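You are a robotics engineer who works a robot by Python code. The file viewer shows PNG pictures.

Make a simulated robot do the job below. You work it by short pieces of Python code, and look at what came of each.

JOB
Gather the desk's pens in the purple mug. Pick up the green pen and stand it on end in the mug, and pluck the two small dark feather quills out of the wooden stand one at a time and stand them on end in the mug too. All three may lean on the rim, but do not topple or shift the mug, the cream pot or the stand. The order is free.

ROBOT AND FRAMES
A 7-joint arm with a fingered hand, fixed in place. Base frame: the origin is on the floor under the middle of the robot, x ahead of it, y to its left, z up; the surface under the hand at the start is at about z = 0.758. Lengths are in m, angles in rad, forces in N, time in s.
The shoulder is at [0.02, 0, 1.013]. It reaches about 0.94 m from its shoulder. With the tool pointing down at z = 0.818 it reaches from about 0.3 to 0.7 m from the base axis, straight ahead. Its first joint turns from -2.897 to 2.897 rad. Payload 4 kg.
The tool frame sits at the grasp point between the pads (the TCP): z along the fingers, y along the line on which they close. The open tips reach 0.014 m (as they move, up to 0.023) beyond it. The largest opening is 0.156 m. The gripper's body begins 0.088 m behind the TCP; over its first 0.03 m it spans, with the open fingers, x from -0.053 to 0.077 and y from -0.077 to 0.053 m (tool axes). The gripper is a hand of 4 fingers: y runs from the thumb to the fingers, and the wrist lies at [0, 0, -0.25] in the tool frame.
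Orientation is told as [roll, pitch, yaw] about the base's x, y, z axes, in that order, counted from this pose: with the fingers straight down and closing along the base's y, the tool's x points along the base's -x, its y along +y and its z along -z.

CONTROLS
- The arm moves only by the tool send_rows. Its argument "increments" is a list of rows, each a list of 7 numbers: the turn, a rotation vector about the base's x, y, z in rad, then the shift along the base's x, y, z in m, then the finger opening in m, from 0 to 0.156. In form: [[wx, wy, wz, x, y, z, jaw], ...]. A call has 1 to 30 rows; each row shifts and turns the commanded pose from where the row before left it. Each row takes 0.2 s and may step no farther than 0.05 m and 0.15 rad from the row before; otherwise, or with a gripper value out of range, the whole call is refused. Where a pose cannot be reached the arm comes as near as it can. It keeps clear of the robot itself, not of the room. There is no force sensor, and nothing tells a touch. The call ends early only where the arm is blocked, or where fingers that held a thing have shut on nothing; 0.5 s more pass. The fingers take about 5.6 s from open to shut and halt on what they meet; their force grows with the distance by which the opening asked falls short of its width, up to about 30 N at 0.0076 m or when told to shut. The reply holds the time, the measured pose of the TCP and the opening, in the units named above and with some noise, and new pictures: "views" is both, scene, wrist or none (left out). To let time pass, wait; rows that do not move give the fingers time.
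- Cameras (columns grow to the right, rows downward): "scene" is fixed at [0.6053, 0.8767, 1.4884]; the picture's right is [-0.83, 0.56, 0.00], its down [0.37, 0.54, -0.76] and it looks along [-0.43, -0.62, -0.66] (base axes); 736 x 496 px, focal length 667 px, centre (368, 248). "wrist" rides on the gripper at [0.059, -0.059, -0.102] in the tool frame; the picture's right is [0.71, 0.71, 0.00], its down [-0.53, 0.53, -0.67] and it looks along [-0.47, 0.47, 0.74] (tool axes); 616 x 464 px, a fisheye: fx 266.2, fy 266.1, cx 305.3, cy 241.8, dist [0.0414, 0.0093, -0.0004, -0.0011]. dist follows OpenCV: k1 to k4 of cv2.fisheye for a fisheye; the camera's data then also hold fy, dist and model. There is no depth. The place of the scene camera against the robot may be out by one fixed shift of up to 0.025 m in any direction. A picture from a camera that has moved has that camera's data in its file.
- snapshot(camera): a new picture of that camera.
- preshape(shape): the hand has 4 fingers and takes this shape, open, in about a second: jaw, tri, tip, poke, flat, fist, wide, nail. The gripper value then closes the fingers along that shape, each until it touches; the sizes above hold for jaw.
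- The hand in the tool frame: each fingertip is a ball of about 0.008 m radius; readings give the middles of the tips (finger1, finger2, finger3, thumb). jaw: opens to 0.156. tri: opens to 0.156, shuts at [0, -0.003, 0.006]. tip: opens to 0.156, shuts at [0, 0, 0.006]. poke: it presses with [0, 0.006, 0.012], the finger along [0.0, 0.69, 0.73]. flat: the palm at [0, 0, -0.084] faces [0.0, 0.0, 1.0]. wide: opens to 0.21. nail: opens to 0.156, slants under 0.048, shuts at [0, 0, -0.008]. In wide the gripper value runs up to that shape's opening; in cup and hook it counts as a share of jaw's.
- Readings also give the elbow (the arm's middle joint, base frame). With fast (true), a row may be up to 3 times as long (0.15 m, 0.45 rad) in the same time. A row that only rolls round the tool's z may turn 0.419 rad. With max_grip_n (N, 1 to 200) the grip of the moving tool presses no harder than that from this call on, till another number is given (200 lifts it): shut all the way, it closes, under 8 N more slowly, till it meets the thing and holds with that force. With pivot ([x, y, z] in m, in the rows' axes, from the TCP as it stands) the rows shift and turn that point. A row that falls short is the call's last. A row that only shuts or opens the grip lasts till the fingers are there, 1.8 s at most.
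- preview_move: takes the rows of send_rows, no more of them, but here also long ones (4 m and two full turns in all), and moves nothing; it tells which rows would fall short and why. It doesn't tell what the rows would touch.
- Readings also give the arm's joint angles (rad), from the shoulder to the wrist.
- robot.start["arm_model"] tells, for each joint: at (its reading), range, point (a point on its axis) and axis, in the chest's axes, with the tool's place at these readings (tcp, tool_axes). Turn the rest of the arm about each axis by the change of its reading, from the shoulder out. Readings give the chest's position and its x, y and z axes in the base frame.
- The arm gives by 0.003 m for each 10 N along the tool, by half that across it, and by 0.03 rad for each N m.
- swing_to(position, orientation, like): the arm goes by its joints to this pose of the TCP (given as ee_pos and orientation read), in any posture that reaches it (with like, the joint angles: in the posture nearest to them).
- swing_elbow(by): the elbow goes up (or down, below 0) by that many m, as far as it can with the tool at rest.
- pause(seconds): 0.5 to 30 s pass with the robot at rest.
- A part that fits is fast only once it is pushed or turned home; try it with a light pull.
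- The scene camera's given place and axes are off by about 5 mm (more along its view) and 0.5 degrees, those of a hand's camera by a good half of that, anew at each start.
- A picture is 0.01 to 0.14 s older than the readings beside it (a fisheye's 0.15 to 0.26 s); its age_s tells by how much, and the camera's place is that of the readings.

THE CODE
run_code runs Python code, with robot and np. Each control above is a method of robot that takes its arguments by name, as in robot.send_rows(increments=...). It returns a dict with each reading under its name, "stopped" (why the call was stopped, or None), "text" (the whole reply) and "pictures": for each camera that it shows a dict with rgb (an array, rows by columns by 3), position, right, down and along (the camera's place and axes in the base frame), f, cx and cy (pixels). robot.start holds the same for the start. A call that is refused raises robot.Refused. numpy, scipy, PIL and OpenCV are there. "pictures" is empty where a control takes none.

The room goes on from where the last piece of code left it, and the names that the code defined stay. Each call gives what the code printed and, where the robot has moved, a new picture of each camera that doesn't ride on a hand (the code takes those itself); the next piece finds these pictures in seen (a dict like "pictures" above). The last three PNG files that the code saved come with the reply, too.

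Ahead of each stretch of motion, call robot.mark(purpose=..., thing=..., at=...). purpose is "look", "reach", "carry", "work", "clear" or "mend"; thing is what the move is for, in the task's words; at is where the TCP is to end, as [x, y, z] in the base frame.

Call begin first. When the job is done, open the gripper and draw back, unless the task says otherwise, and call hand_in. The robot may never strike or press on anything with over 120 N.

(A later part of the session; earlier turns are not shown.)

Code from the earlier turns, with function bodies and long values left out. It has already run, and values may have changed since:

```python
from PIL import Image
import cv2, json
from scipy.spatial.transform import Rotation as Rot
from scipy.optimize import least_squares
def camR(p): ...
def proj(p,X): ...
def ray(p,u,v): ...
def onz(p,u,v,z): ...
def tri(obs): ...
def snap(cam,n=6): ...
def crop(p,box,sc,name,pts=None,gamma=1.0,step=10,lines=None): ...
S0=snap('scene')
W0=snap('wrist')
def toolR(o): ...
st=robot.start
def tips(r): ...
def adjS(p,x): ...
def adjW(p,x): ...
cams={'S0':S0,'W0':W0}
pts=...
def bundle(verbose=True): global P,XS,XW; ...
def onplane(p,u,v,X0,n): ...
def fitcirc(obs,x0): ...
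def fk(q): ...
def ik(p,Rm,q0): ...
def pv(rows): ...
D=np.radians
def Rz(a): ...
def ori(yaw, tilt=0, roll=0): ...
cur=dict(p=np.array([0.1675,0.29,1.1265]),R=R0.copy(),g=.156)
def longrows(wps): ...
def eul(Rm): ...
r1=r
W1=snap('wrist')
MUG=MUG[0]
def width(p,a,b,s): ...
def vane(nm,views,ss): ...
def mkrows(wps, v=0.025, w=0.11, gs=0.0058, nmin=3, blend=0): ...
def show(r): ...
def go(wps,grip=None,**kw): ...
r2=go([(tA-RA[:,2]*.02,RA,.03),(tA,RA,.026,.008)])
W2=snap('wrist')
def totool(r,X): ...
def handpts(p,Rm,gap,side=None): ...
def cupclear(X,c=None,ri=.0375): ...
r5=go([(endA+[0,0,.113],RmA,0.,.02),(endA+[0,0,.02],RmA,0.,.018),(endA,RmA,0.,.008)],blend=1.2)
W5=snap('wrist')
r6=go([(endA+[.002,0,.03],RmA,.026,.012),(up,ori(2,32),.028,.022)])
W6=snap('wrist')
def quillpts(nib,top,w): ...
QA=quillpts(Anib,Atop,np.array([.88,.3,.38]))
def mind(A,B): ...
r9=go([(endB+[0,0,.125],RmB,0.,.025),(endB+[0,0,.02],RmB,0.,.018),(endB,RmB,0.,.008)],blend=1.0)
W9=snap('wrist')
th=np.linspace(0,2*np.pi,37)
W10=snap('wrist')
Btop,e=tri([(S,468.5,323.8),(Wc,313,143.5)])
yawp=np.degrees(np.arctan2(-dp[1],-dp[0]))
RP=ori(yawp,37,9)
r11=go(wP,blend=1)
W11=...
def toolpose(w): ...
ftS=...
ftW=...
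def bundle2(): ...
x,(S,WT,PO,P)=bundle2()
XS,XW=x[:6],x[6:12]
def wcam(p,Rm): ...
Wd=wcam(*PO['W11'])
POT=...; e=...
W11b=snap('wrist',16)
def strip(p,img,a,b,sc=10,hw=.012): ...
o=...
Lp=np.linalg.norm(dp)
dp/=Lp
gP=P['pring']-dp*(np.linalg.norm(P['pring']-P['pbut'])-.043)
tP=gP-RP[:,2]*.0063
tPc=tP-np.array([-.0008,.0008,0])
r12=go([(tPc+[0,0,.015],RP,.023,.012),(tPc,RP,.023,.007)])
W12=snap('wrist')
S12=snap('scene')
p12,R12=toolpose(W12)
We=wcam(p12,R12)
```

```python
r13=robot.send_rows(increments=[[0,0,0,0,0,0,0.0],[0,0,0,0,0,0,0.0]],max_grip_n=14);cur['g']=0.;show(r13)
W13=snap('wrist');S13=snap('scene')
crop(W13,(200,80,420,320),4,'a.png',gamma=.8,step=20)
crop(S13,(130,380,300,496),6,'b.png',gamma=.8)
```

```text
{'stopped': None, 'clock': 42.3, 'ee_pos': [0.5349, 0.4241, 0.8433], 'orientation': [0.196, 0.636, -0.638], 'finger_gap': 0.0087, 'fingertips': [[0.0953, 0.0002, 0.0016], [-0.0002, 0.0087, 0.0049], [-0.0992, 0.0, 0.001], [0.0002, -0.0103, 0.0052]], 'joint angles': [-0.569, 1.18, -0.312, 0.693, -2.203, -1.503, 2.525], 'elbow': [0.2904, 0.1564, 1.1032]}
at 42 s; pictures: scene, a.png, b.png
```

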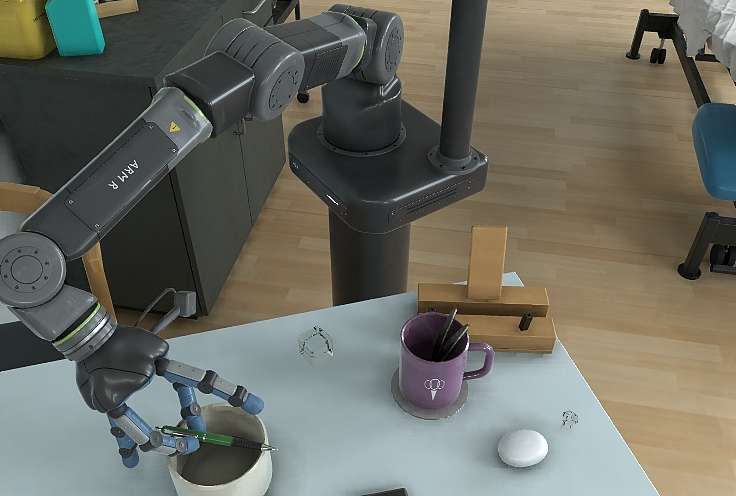

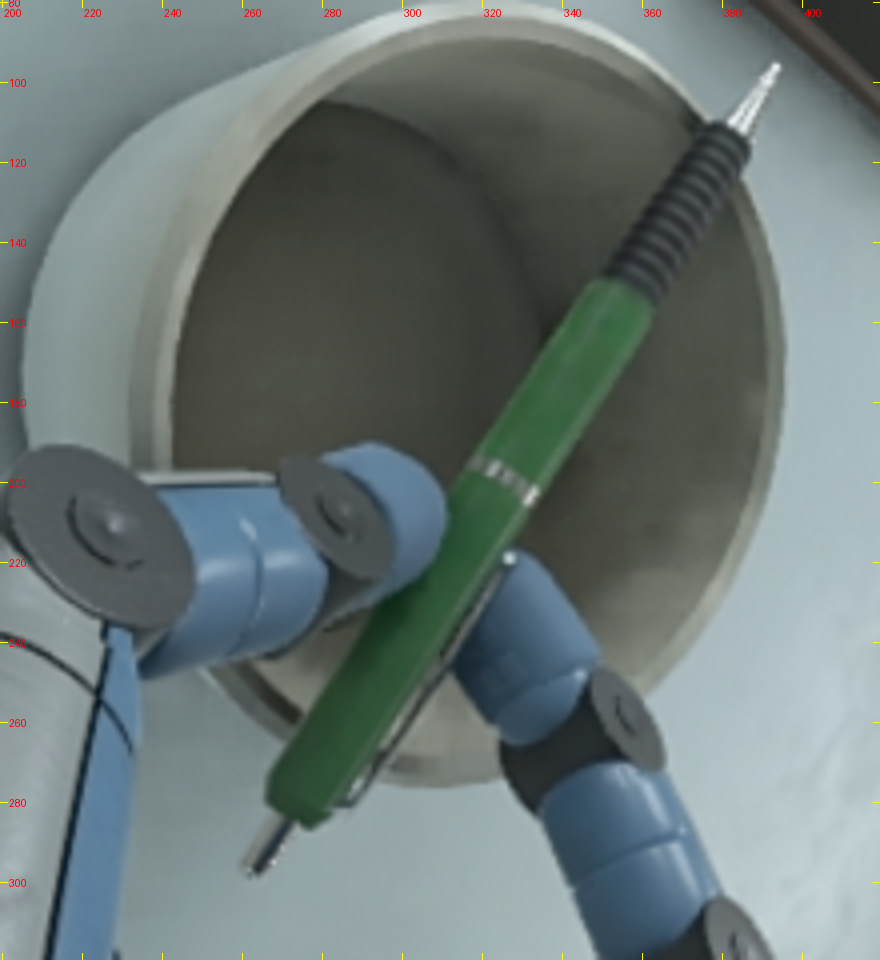

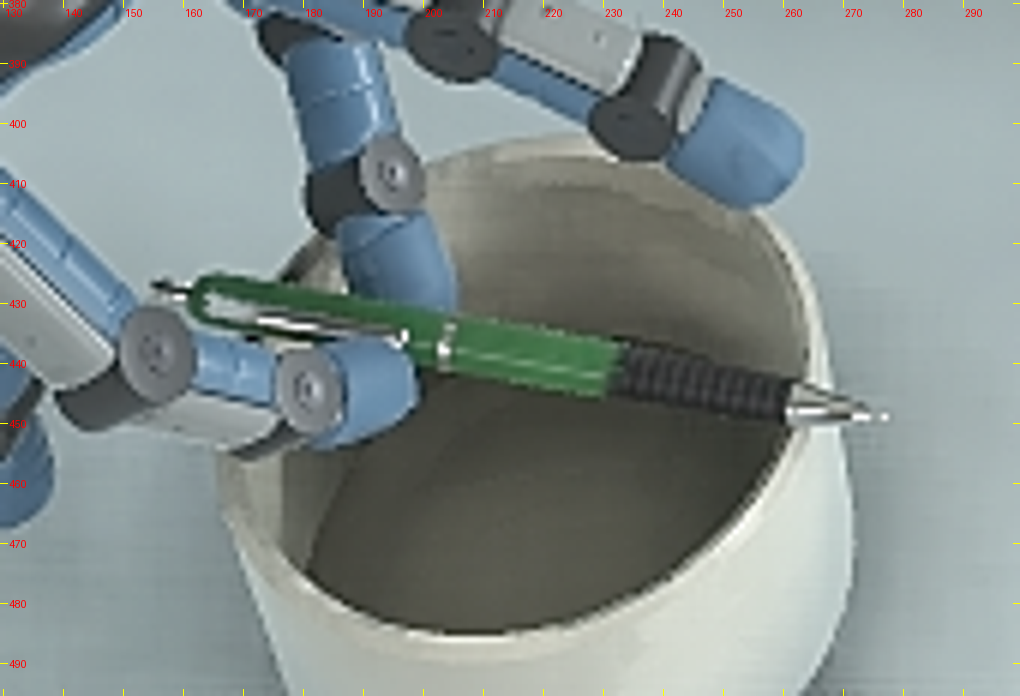

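```python
p13,R13=toolpose(W13);print(p13-p12,p13-cur['p'])
Wf=wcam(p13,R13)
for nm,(s0,w0,s1,w1) in {'but':((156.3,430.6),(259.5,288.5),(154.8,426.8),(262,297.3)),'ring':((204.8,438.4),(321.3,195.7),(203.8,436.7),(324.7,198.7)),'tip':((278,449),(394.3,95.5),(277.5,448.8),(394,95))}.items():
    a,e0=tri([(S,*s0),(We,*w0)]);b,e1=tri([(S,*s1),(Wf,*w1)]);print(nm,a.round(4),(b-a).round(4),e0,e1,'tool',((a-p12)@R12).round(4),((b-p13)@R13).round(4))
r=robot.pause(seconds=1.0);show(r)
W14=snap('wrist');S14=snap('scene')
crop(W13,(250,170,370,305),8,'a.png',gamma=.7,step=10)
crop(W14,(250,170,370,305),8,'b.png',gamma=.7,step=10)
crop(S14,(140,395,240,470),10,'c.png',gamma=.8)
```

```text
[-0.00010311  0.00019767 -0.00010267] [ 0.00128581  0.00114803 -0.00023907]
but [0.5644 0.3967 0.8385] [ 0.0004 -0.0012  0.0065] [[-0.9, -0.1], [0.5, -1.8]] [[-1.3, -0.2], [0.8, -2.9]] tool [-0.0333 -0.0024 -0.0193] [-0.0305 -0.002  -0.0254]
ring [0.5233 0.4358 0.8366] [ 0.0007 -0.0002  0.0036] [[-0.5, 0.1], [0.2, -1.0]] [[-0.6, 0.2], [0.3, -1.3]] tool [ 0.0109 -0.0024  0.0163] [ 0.0124 -0.0017  0.013 ]
tip [0.4637 0.4933 0.8356] [ 0.     -0.0005  0.0001] [[-1.5, 1.1], [0.6, -3.0]] [[-1.2, 0.9], [0.5, -2.5]] tool [ 0.0765 -0.0016  0.0669] [ 0.0762 -0.0019  0.0663]
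{'stopped': None, 'clock': 43.3, 'ee_pos': [0.5349, 0.4241, 0.8434], 'orientation': [0.196, 0.636, -0.638], 'finger_gap': 0.0087, 'fingertips': [[0.0906, 0.0, 0.0038], [-0.0002, 0.0087, 0.0049], [-0.0992, 0.0, 0.001], [0.0002, -0.0103, 0.0052]], 'joint angles': [-0.569, 1.18, -0.312, 0.693, -2.203, -1.503, 2.525], 'elbow': [0.2904, 0.1564, 1.1032]}
at 43 s; pictures: scene, a.png, b.png, c.png
```

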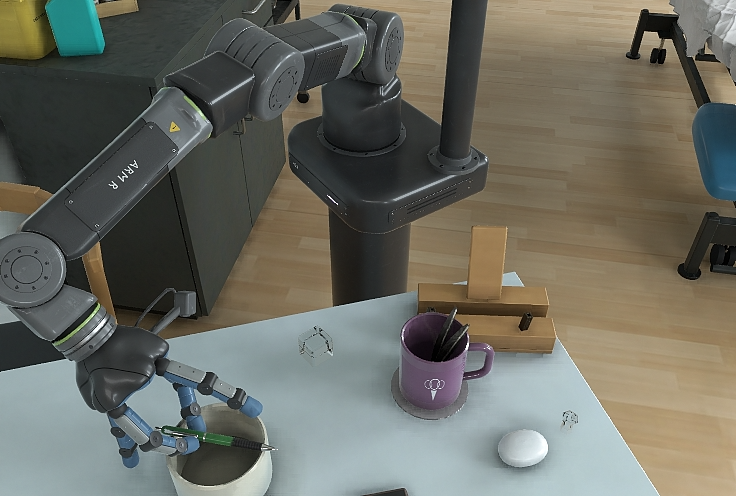

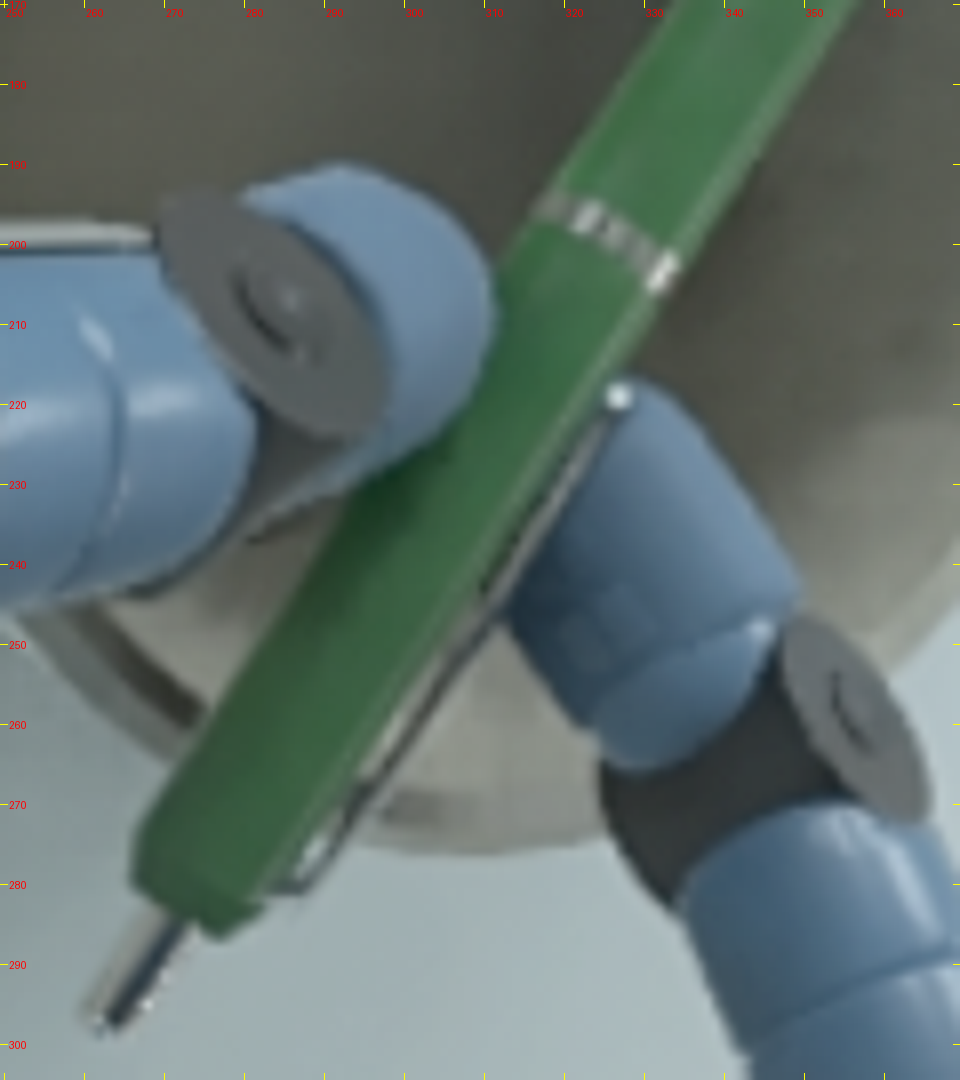

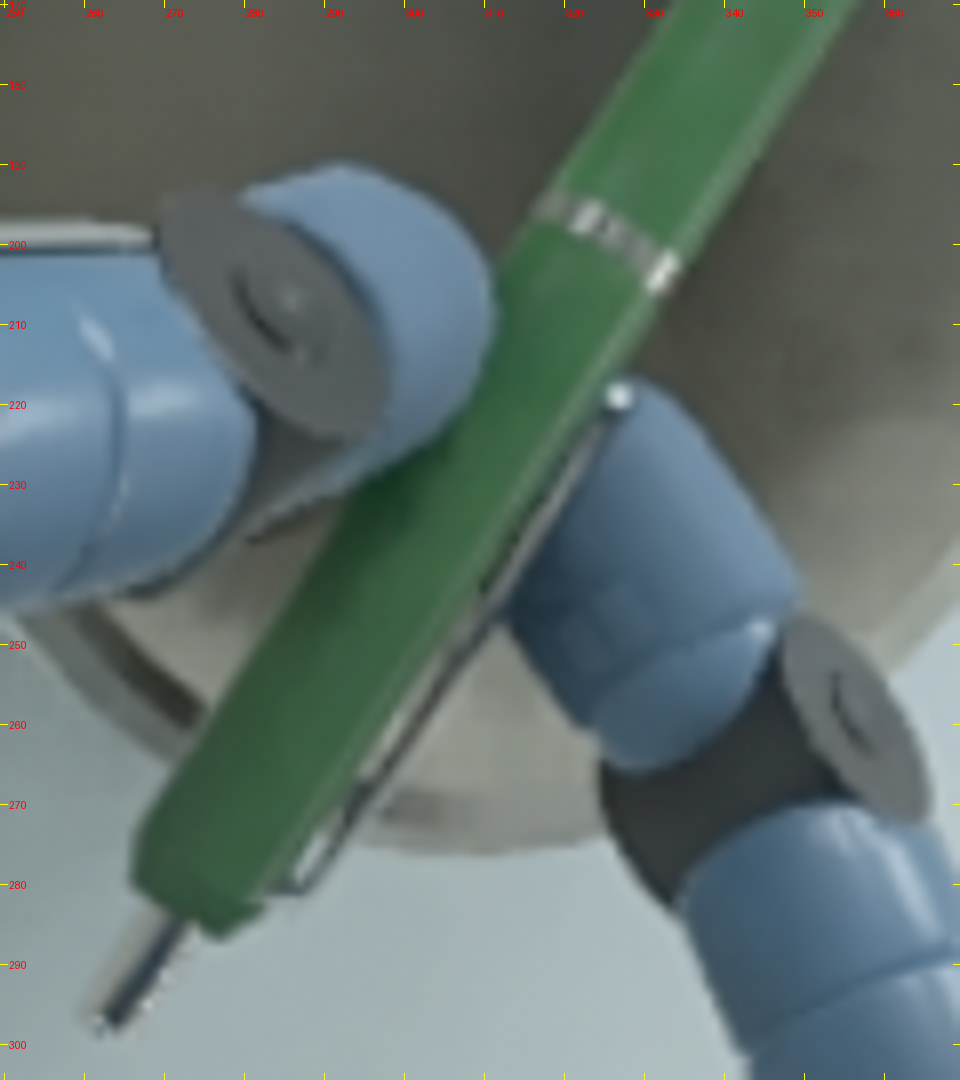

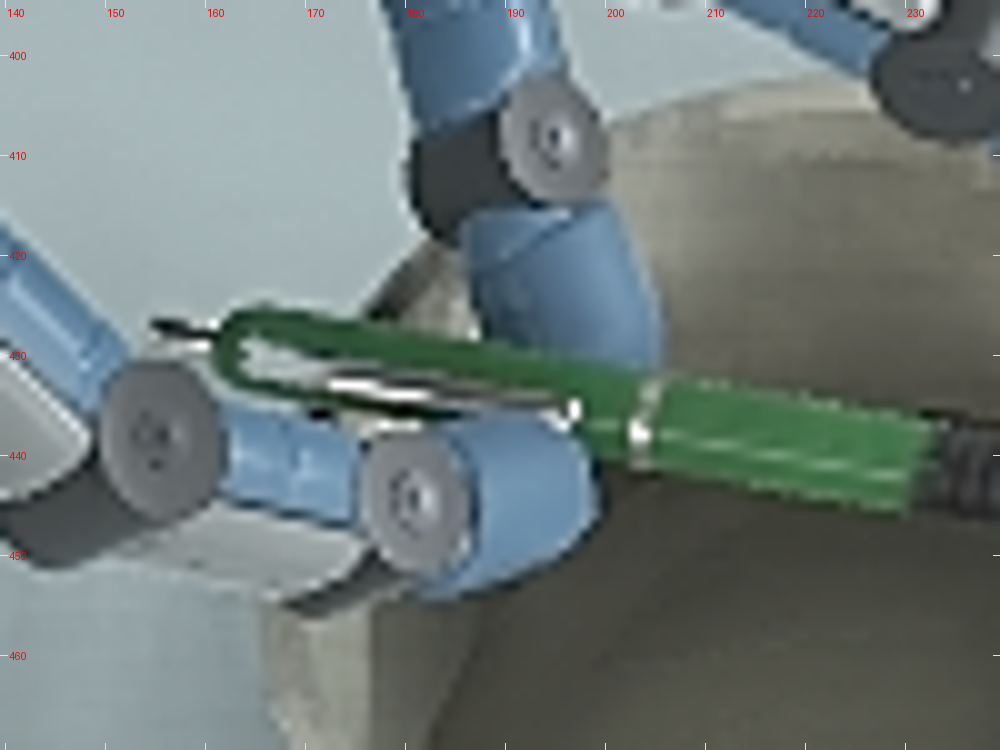

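```python
robot.mark(purpose='carry',thing='green pen',at=[0.247,0.452,0.874])
r15=go([(tPc+[0,0,.04],RP,0.,.01)])
W15=snap('wrist');S15=snap('scene')
crop(W15,(200,80,420,320),4,'a.png',gamma=.8,step=20,pts=[(262,297.3),(394,95)])
crop(S15,(110,340,300,496),6,'b.png',gamma=.8)
```

```text
{'stopped': None, 'clock': 44.9, 'ee_pos': [0.537, 0.4224, 0.8836], 'orientation': [0.196, 0.632, -0.637], 'finger_gap': 0.0087, 'fingertips': [[0.0901, 0.0001, 0.0049], [-0.0002, 0.0087, 0.0049], [-0.0992, 0.0, 0.001], [0.0002, -0.0103, 0.0052]], 'joint angles': [-0.567, 1.138, -0.328, 0.661, -2.203, -1.56, 2.571], 'elbow': [0.2888, 0.157, 1.1186]}
err [ 0.0007 -0.0008  0.0001]
at 45 s; pictures: scene, a.png, b.png
```

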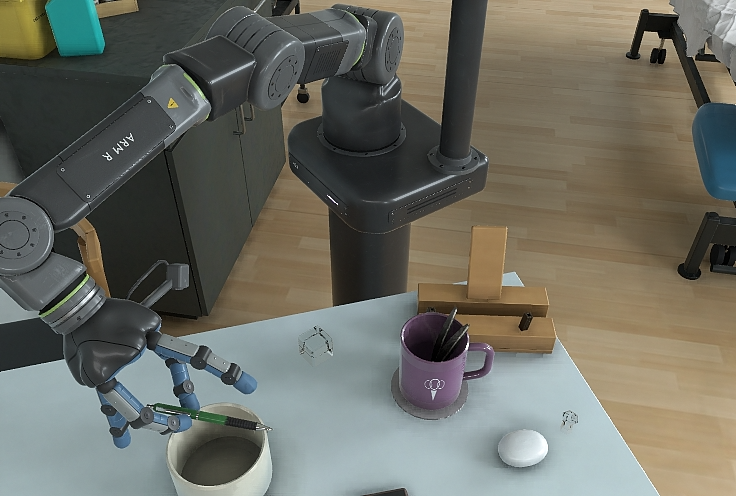

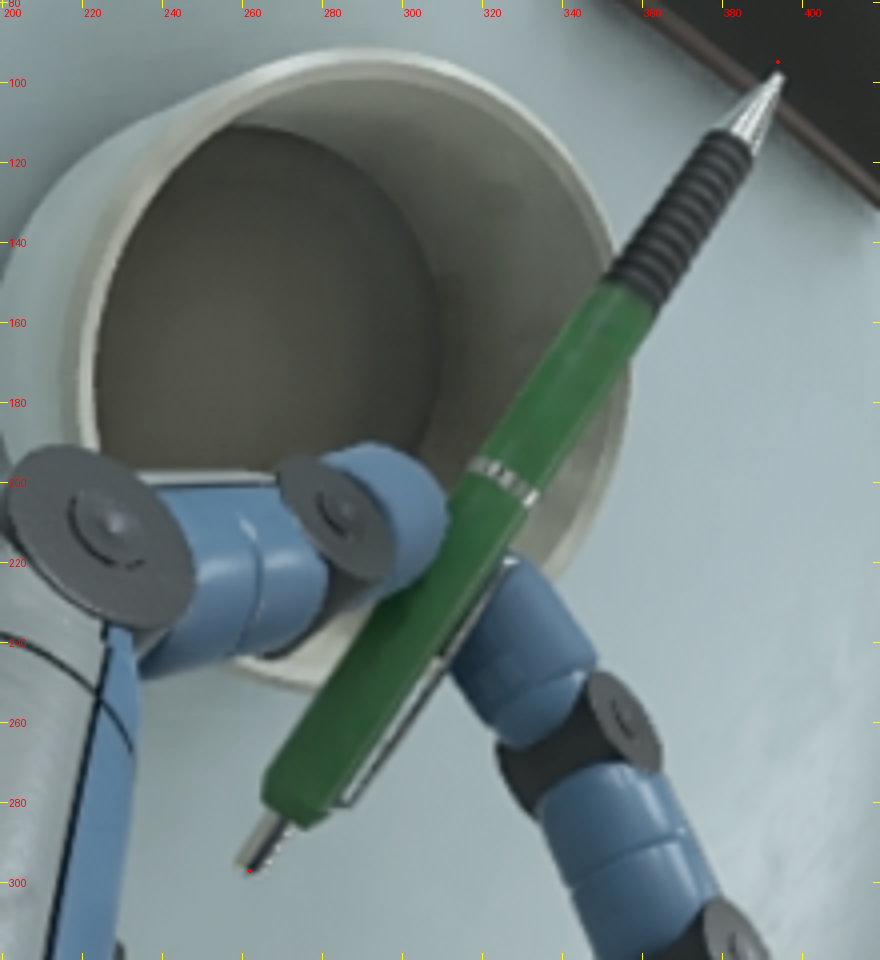

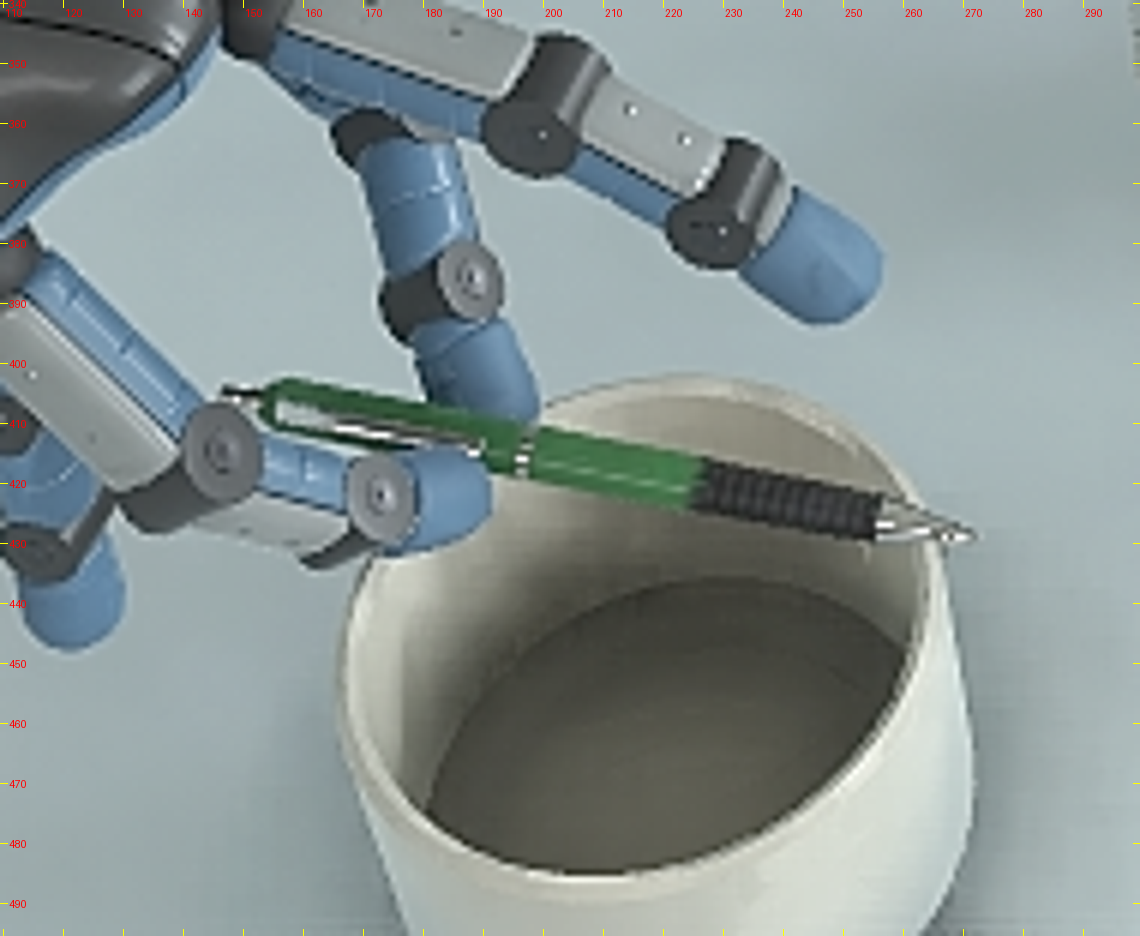

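```python
tipT=np.array([.0760,-.0008,.0675]);butT=np.array([-.0305,-.0018,-.0256])
def flip(s): return Rot.from_rotvec([0,0,-np.pi*s]).as_matrix()
M3=np.array([.2308,.4752,0])
RmP=ori(-50,55)@flip(1)
tipGoal=M3+[.0075,-.0115,.771]
endP=tipGoal-RmP@tipT
print('end',endP,'pinch',endP+RmP@[0,0,.005]-M3,'but',endP+RmP@butT-M3,'pen-rim',cupclear(np.linspace(endP+RmP@tipT,endP+RmP@butT,40))-.0053)
for g,sd in ((0.006,.088),(.024,.114)): print([round(cupclear(X)-.01,4) for X in handpts(endP,RmP,g,sd)],min(X[:,2].min() for X in handpts(endP,RmP,g,sd))-.009)
over=endP+[0,0,.112]
a=cur['p']+[-.005,-.003,.06]
wC=[(a,RP,0.,.02)]
for s in np.linspace(0,1,9)[1:]:
    p=a+(over-a)*s;p[2]=a[2]+(over[2]-a[2])*min(1,s*3)
    wC.append((p,ori(yawp+(-50-yawp)*s,37+18*s,9*(1-s))@flip(s),0.,.025))
rows,poses=mkrows(wC,w=.135,blend=1);print(len(rows));pv(rows)
pv(longrows([x[:3] for x in wC]+[(endP,RmP,0.),(endP+[0,0,.1],RmP,.03)]))
q=np.array(r15['joint angles']);QB=quillpts(M3+[.013,.008,.767],Btop,np.array([.88,-.2,.4]))
for i,(p,R2,g) in enumerate(poses):
    H=np.concatenate(handpts(p,R2,.006,.095)+[np.linspace(p+R2@tipT,p+R2@butT,10)]);cam=(p+R2@[.065,-.065,-.11])[None]
    q,e=ik(p,R2,q)
    if i%2==0 or i==len(poses)-1: print(i,round(cupclear(H,POT,.0)-.01,3),round(cupclear(H)-.01,3),round(mind(H,np.r_[QA,QB])-.01,3),round(cupclear(cam,POT,0),3),q.round(2))
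```

```text
end [0.24520839 0.45422232 0.87197196] pinch [ 0.01177569 -0.01784015  0.86910408] but [ 0.01802174 -0.0224836   0.91163966] pen-rim 0.00940471186663985
[0.004, 0.0048, 0.0164, 0.0696] 0.785867791104156
[0.0015, 0.0026, 0.0473, 0.0934] 0.7757545784614877
26
every row is in reach
every row is in reach
0 0.04 0.182 0.226 0.182 [-0.57  1.12 -0.33  0.67 -2.2  -1.57  2.58]
2 0.053 0.187 0.234 0.22 [-0.57  1.07 -0.33  0.66 -2.21 -1.61  2.62]
4 0.06 0.167 0.215 0.234 [-0.59  0.97 -0.31  0.79 -2.22 -1.6   2.4 ]
6 0.071 0.141 0.188 0.236 [-0.62  0.87 -0.28  0.94 -2.24 -1.56  2.11]
8 0.093 0.121 0.165 0.236 [-0.63  0.79 -0.24  1.06 -2.26 -1.53  1.84]
10 0.114 0.104 0.144 0.232 [-0.63  0.71 -0.19  1.18 -2.27 -1.49  1.56]
12 0.134 0.088 0.126 0.222 [-0.63  0.64 -0.15  1.29 -2.27 -1.45  1.28]
14 0.143 0.071 0.108 0.208 [-0.63  0.59 -0.1   1.39 -2.27 -1.41  1.  ]
16 0.153 0.055 0.092 0.194 [-0.62  0.53 -0.05  1.49 -2.26 -1.36  0.72]
18 0.163 0.04 0.077 0.182 [-0.61  0.48 -0.    1.58 -2.24 -1.32  0.43]
20 0.179 0.025 0.061 0.175 [-0.59  0.44  0.04  1.66 -2.21 -1.28  0.15]
22 0.186 0.016 0.044 0.174 [-0.58  0.4   0.09  1.74 -2.18 -1.25 -0.14]
24 0.186 0.02 0.026 0.182 [-0.57  0.36  0.13  1.82 -2.14 -1.21 -0.43]
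25 0.187 0.024 0.023 0.186 [-0.57  0.35  0.14  1.84 -2.13 -1.2  -0.51]
at 45 s; pictures: scene
```

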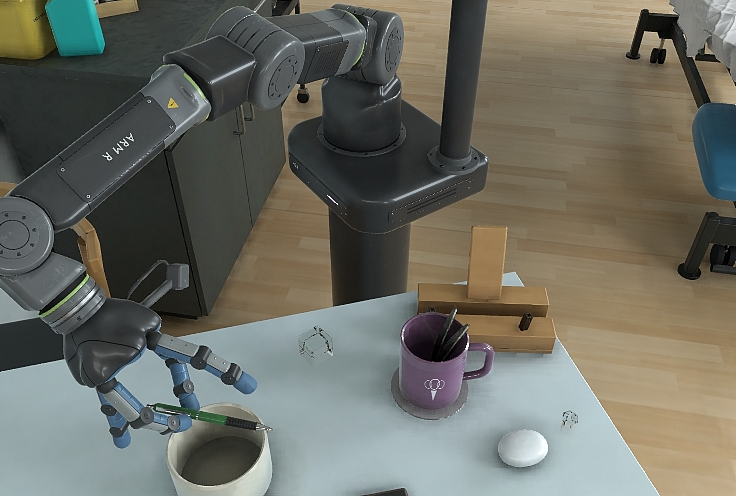

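```python
robot.mark(purpose='carry',thing='green pen',at=endP.tolist())
r16=go(wC,w=.135,blend=1)
W16=snap('wrist');S16=snap('scene');p16,R16=toolpose(W16);Wg=wcam(p16,R16)
rim=np.c_[M3[0]+MUG[3]*np.cos(th),M3[1]+MUG[3]*np.sin(th),th*0+MUG[2]]
crop(W16,(200,0,560,330),3,'a.png',gamma=.7,step=20,pts=list(proj(Wg,rim))+list(proj(WT,[tipT,butT])))
crop(S16,(330,220,530,425),5,'b.png',gamma=.7,pts=list(proj(S,[p16+R16@tipT,p16+R16@butT]))+list(proj(S,rim)))
```

```text
{'stopped': None, 'clock': 50.6, 'ee_pos': [0.2456, 0.4556, 0.9838], 'orientation': [-0.003, -0.961, 2.274], 'finger_gap': 0.0079, 'fingertips': [[0.0889, 0.0002, 0.0053], [0.0005, 0.01, 0.0057], [-0.0992, 0.0, 0.001], [0.0002, -0.0103, 0.0052]], 'joint angles': [-0.564, 0.351, 0.152, 1.84, -2.131, -1.201, -0.508], 'elbow': [0.141, 0.0796, 1.3066]}
err [ 0.0004  0.0014 -0.0002]
at 51 s; pictures: scene, a.png, b.png
```

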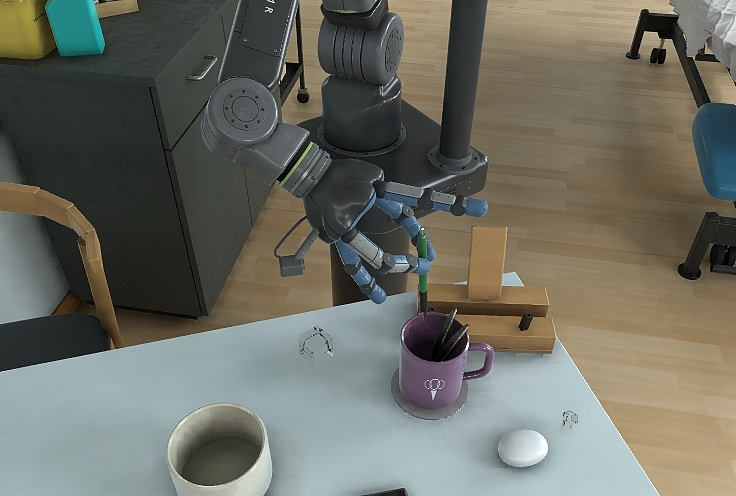

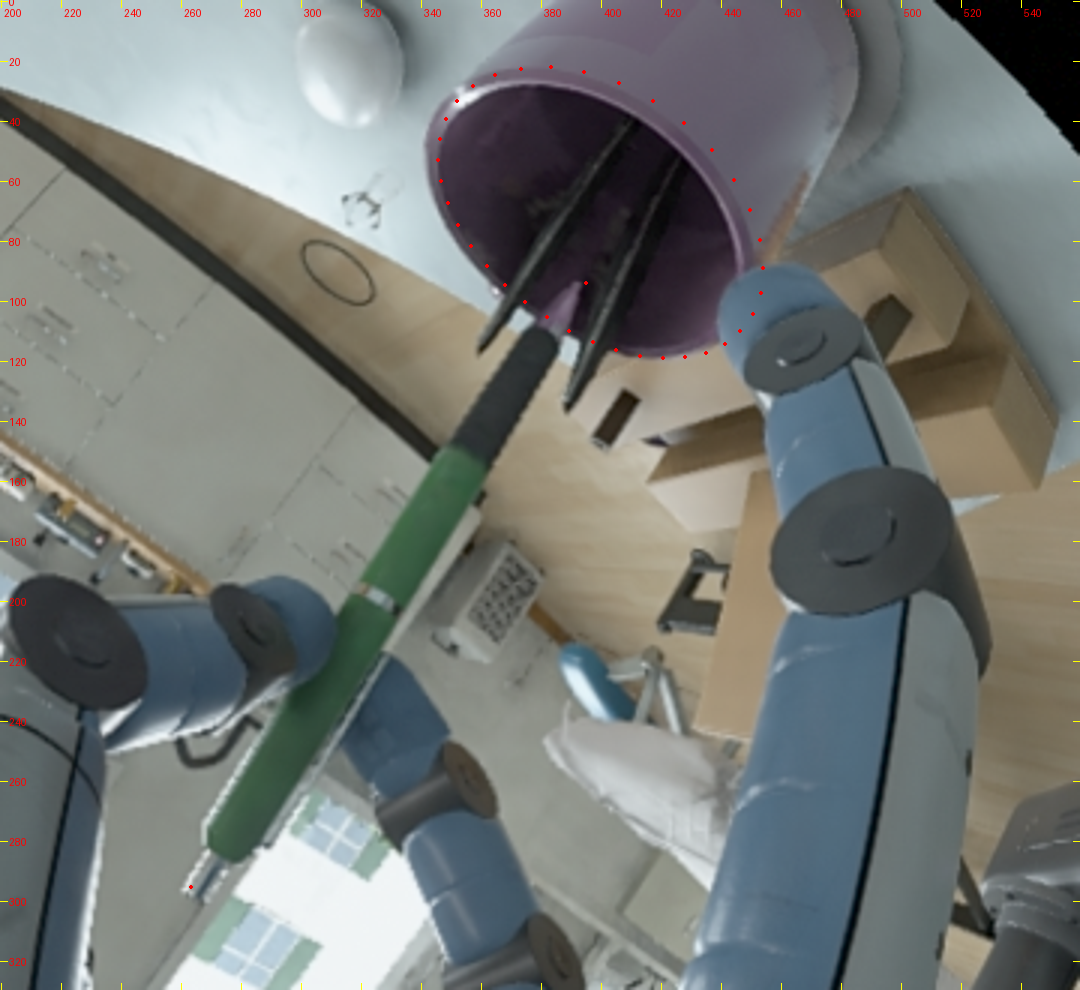

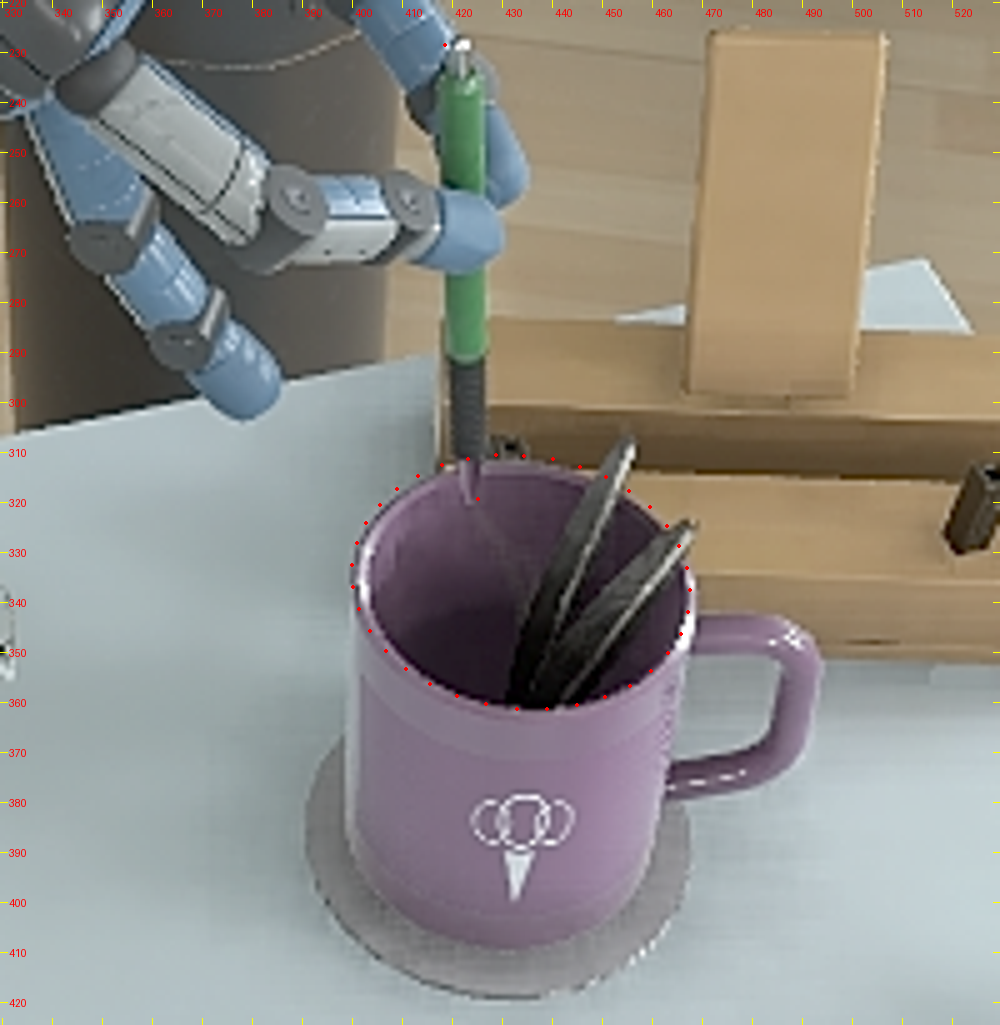

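```python
t_,e0=tri([(S,423.3,320.7),(Wg,392.5,93)]);b_,e1=tri([(S,422,228.3),(Wg,264,298)])
print(t_-M3,e0,b_-M3,e1,p16-cur['p'])
pc=(p16+cur['p'])/2
tipT2=(t_-pc)@R16;butT2=(b_-pc)@R16;print(tipT2,butT2,np.linalg.norm(t_-b_))
RmP=ori(-50,59)@flip(1)
tipGoal=M3+[.0085,-.0115,.7715]
endP=tipGoal-RmP@tipT2
endP[2]=max(endP[2],.8725)
print('end',endP,'tip',endP+RmP@tipT2-M3,'pinch',endP+RmP@[0,0,.005]-M3,'but',endP+RmP@butT2-M3,'pen-rim',cupclear(np.linspace(endP+RmP@tipT2,endP+RmP@butT2,40))-.0053)
for g,sd in ((0.006,.088),(.022,.114)): print([round(cupclear(X)-.01,4) for X in handpts(endP,RmP,g,sd)],min(X[:,2].min() for X in handpts(endP,RmP,g,sd))-.009)
wD=[(endP+[-.002,.002,.025],RmP,0.,.016),(endP,RmP,0.,.007)]
rows,poses=mkrows(wD);pv(rows)
print([ (round(cupclear(np.linspace(p+R2@tipT2,p+R2@butT2,40))-.0053,3),round(mind(np.linspace(p+R2@tipT2,p+R2@butT2,40),np.r_[QA,QB]),3)) for p,R2,g in poses])
```

```text
[ 0.00977289 -0.00988726  0.88414284] [[0.4, -0.8], [0.1, -1.8]] [ 0.01403048 -0.02121904  1.02429275] [[-0.4, -1.1], [-0.3, -2.5]] [-0.00056262  0.00044603 -0.00014333]
[ 0.07557882 -0.00344941  0.06606477] [-0.03300331  0.00029212 -0.02329101] 0.14067172339081388
end [0.24803661 0.44792179 0.8725    ] tip [ 0.0085     -0.0115      0.77369043] pinch [ 0.01448173 -0.02399507  0.86992481] but [ 0.01891955 -0.02973832  0.91278511] pen-rim 0.005535949873363749
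[0.0019, 0.0032, 0.0176, 0.0753] 0.7835626943827512
[0.0002, 0.0018, 0.0477, 0.0947] 0.7713195870252423
every row is in reach
[(0.024, 0.031), (0.019, 0.024), (0.018, 0.018), (0.017, 0.014), (0.015, 0.013), (0.013, 0.012), (0.011, 0.011), (0.01, 0.012), (0.008, 0.012), (0.006, 0.013), (0.006, 0.013)]
at 51 s; pictures: scene
```

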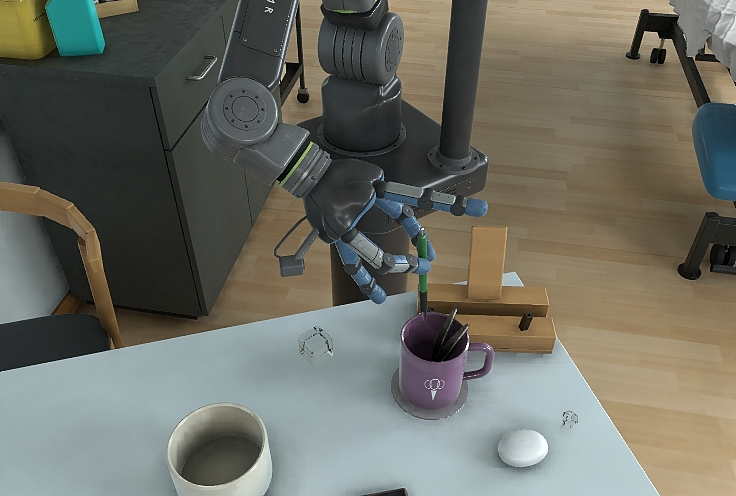

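```python
RmP=ori(-50,58)@flip(1)
endP=M3+[.0075,-.0100,.77]-RmP@tipT2;endP[2]=.873
print('tip',endP+RmP@tipT2-M3,'pinch',endP+RmP@[0,0,.005]-M3)
for g,sd in ((0.006,.088),(.02,.114)): print([round(cupclear(X)-.01,4) for X in handpts(endP,RmP,g,sd)])
robot.mark(purpose='carry',thing='green pen',at=endP.tolist())
r17=go([(endP+[-.001,.001,.025],RmP,0.,.016),(endP,RmP,0.,.007)])
W17=snap('wrist');S17=snap('scene')
crop(W17,(180,60,560,390),3,'a.png',gamma=.7,step=20)
crop(S17,(330,260,530,425),6,'b.png',gamma=.7,pts=list(proj(S,rim)))
```

```text
tip [ 0.0075     -0.01        0.77389653] pinch [ 0.01240084 -0.02120691  0.8703504 ]
[0.0035, 0.0049, 0.0155, 0.0741]
[0.0019, 0.0036, 0.0458, 0.0943]
{'stopped': None, 'clock': 53.0, 'ee_pos': [0.2455, 0.4523, 0.8734], 'orientation': [0.003, -1.011, 2.268], 'finger_gap': 0.0079, 'fingertips': [[0.0889, 0.0002, 0.0053], [0.0005, 0.01, 0.0057], [-0.0992, 0.0, 0.001], [0.0002, -0.0103, 0.0052]], 'joint angles': [-0.531, 0.579, 0.169, 1.894, -2.037, -1.094, -0.784], 'elbow': [0.1953, 0.1132, 1.2634]}
err [-0.0004  0.0016  0.0004]
at 53 s; pictures: scene, a.png, b.png
```

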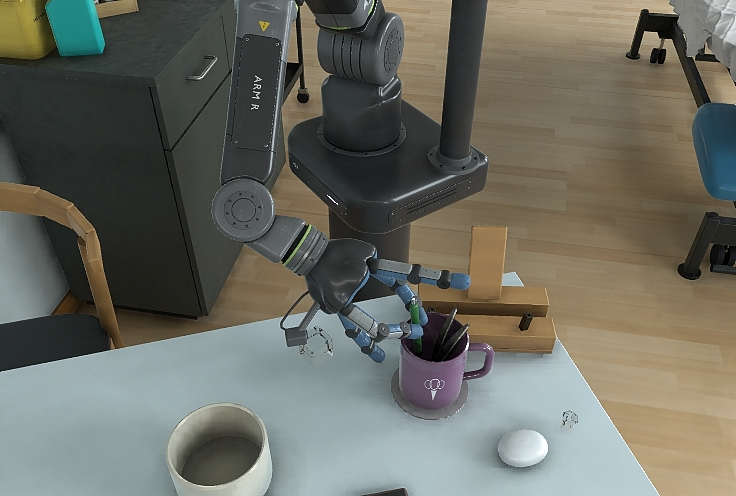

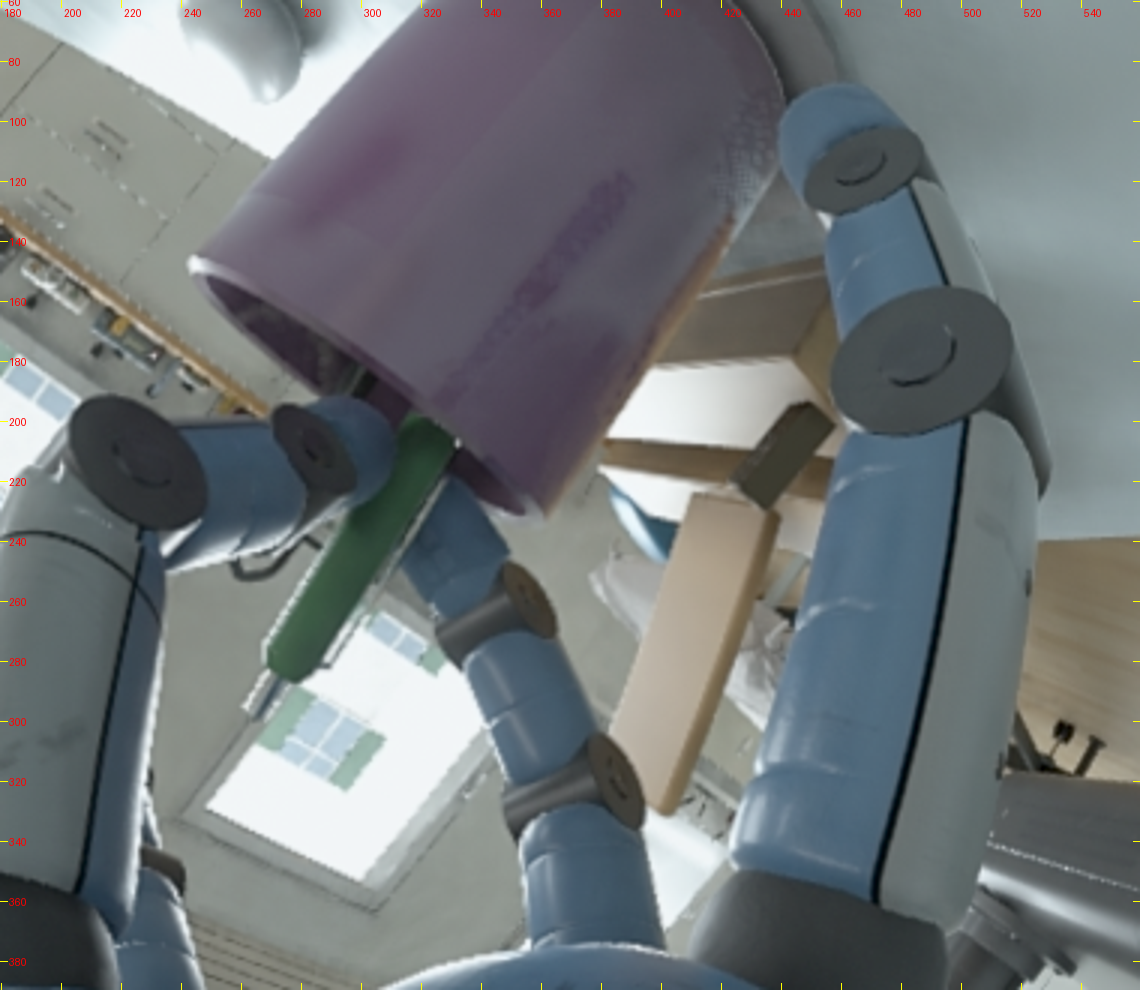

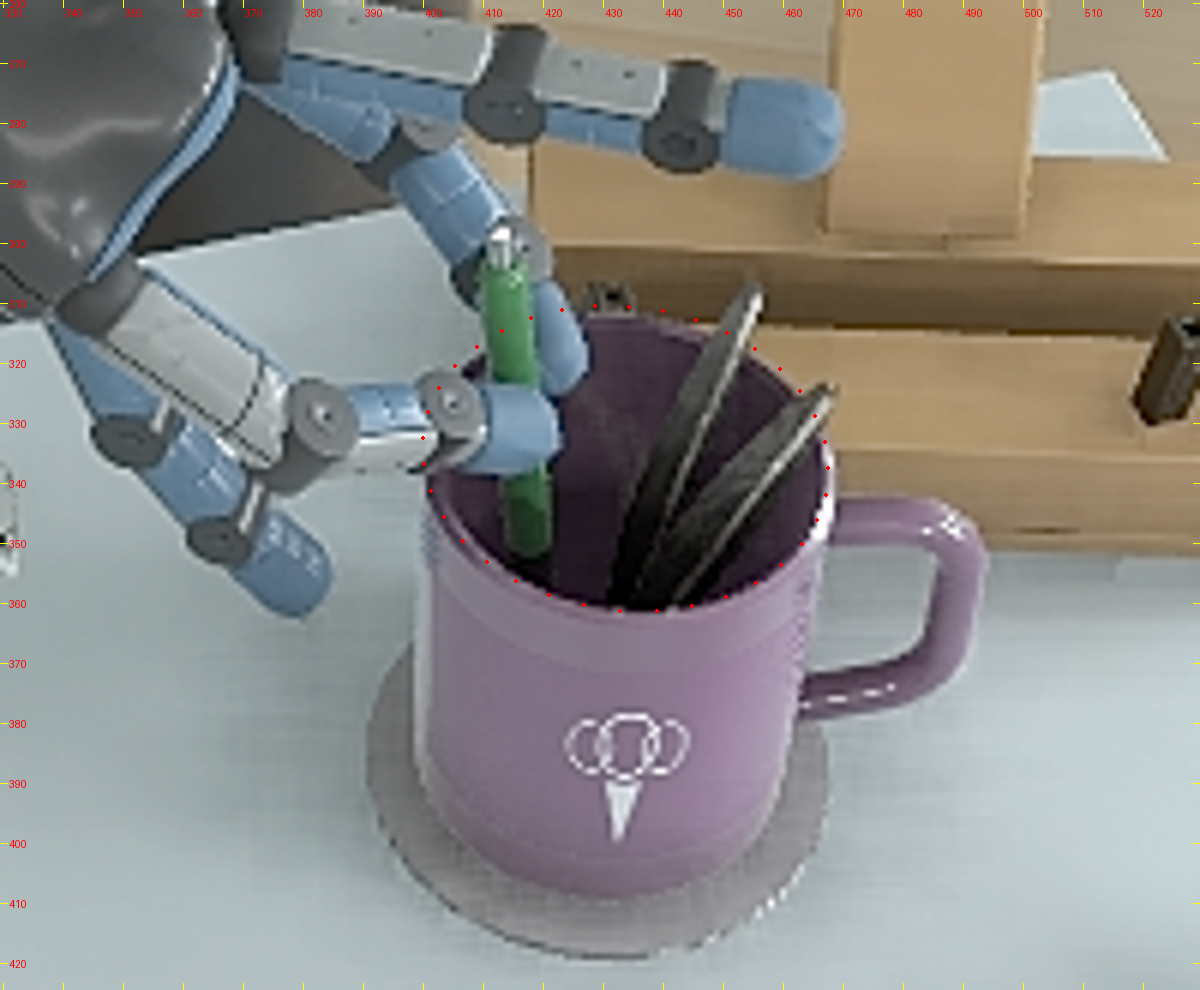

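```python
back=np.array([np.cos(D(-50)),np.sin(D(-50)),0]);fin=endP+back*.07+[0,0,.15]
robot.mark(purpose='clear',thing='green pen',at=fin.tolist())
r=robot.send_rows(increments=[[0,0,0,0,0,0,.022]]);cur['g']=.022;show(r)
W18=snap('wrist');S18=snap('scene')
crop(W18,(180,60,560,390),3,'a.png',gamma=.7,step=20)
crop(S18,(330,260,530,425),6,'b.png',gamma=.7)
```

```text
{'stopped': None, 'clock': 54.7, 'ee_pos': [0.245, 0.4522, 0.8733], 'orientation': [0.004, -1.011, 2.268], 'finger_gap': 0.0234, 'fingertips': [[0.1148, 0.0, -0.0113], [-0.0004, 0.0187, 0.0058], [-0.1124, -0.0005, -0.008], [-0.0001, -0.019, 0.0061]], 'joint angles': [-0.532, 0.578, 0.169, 1.894, -2.037, -1.094, -0.784], 'elbow': [0.1953, 0.1132, 1.2634]}
at 55 s; pictures: scene, a.png, b.png
```

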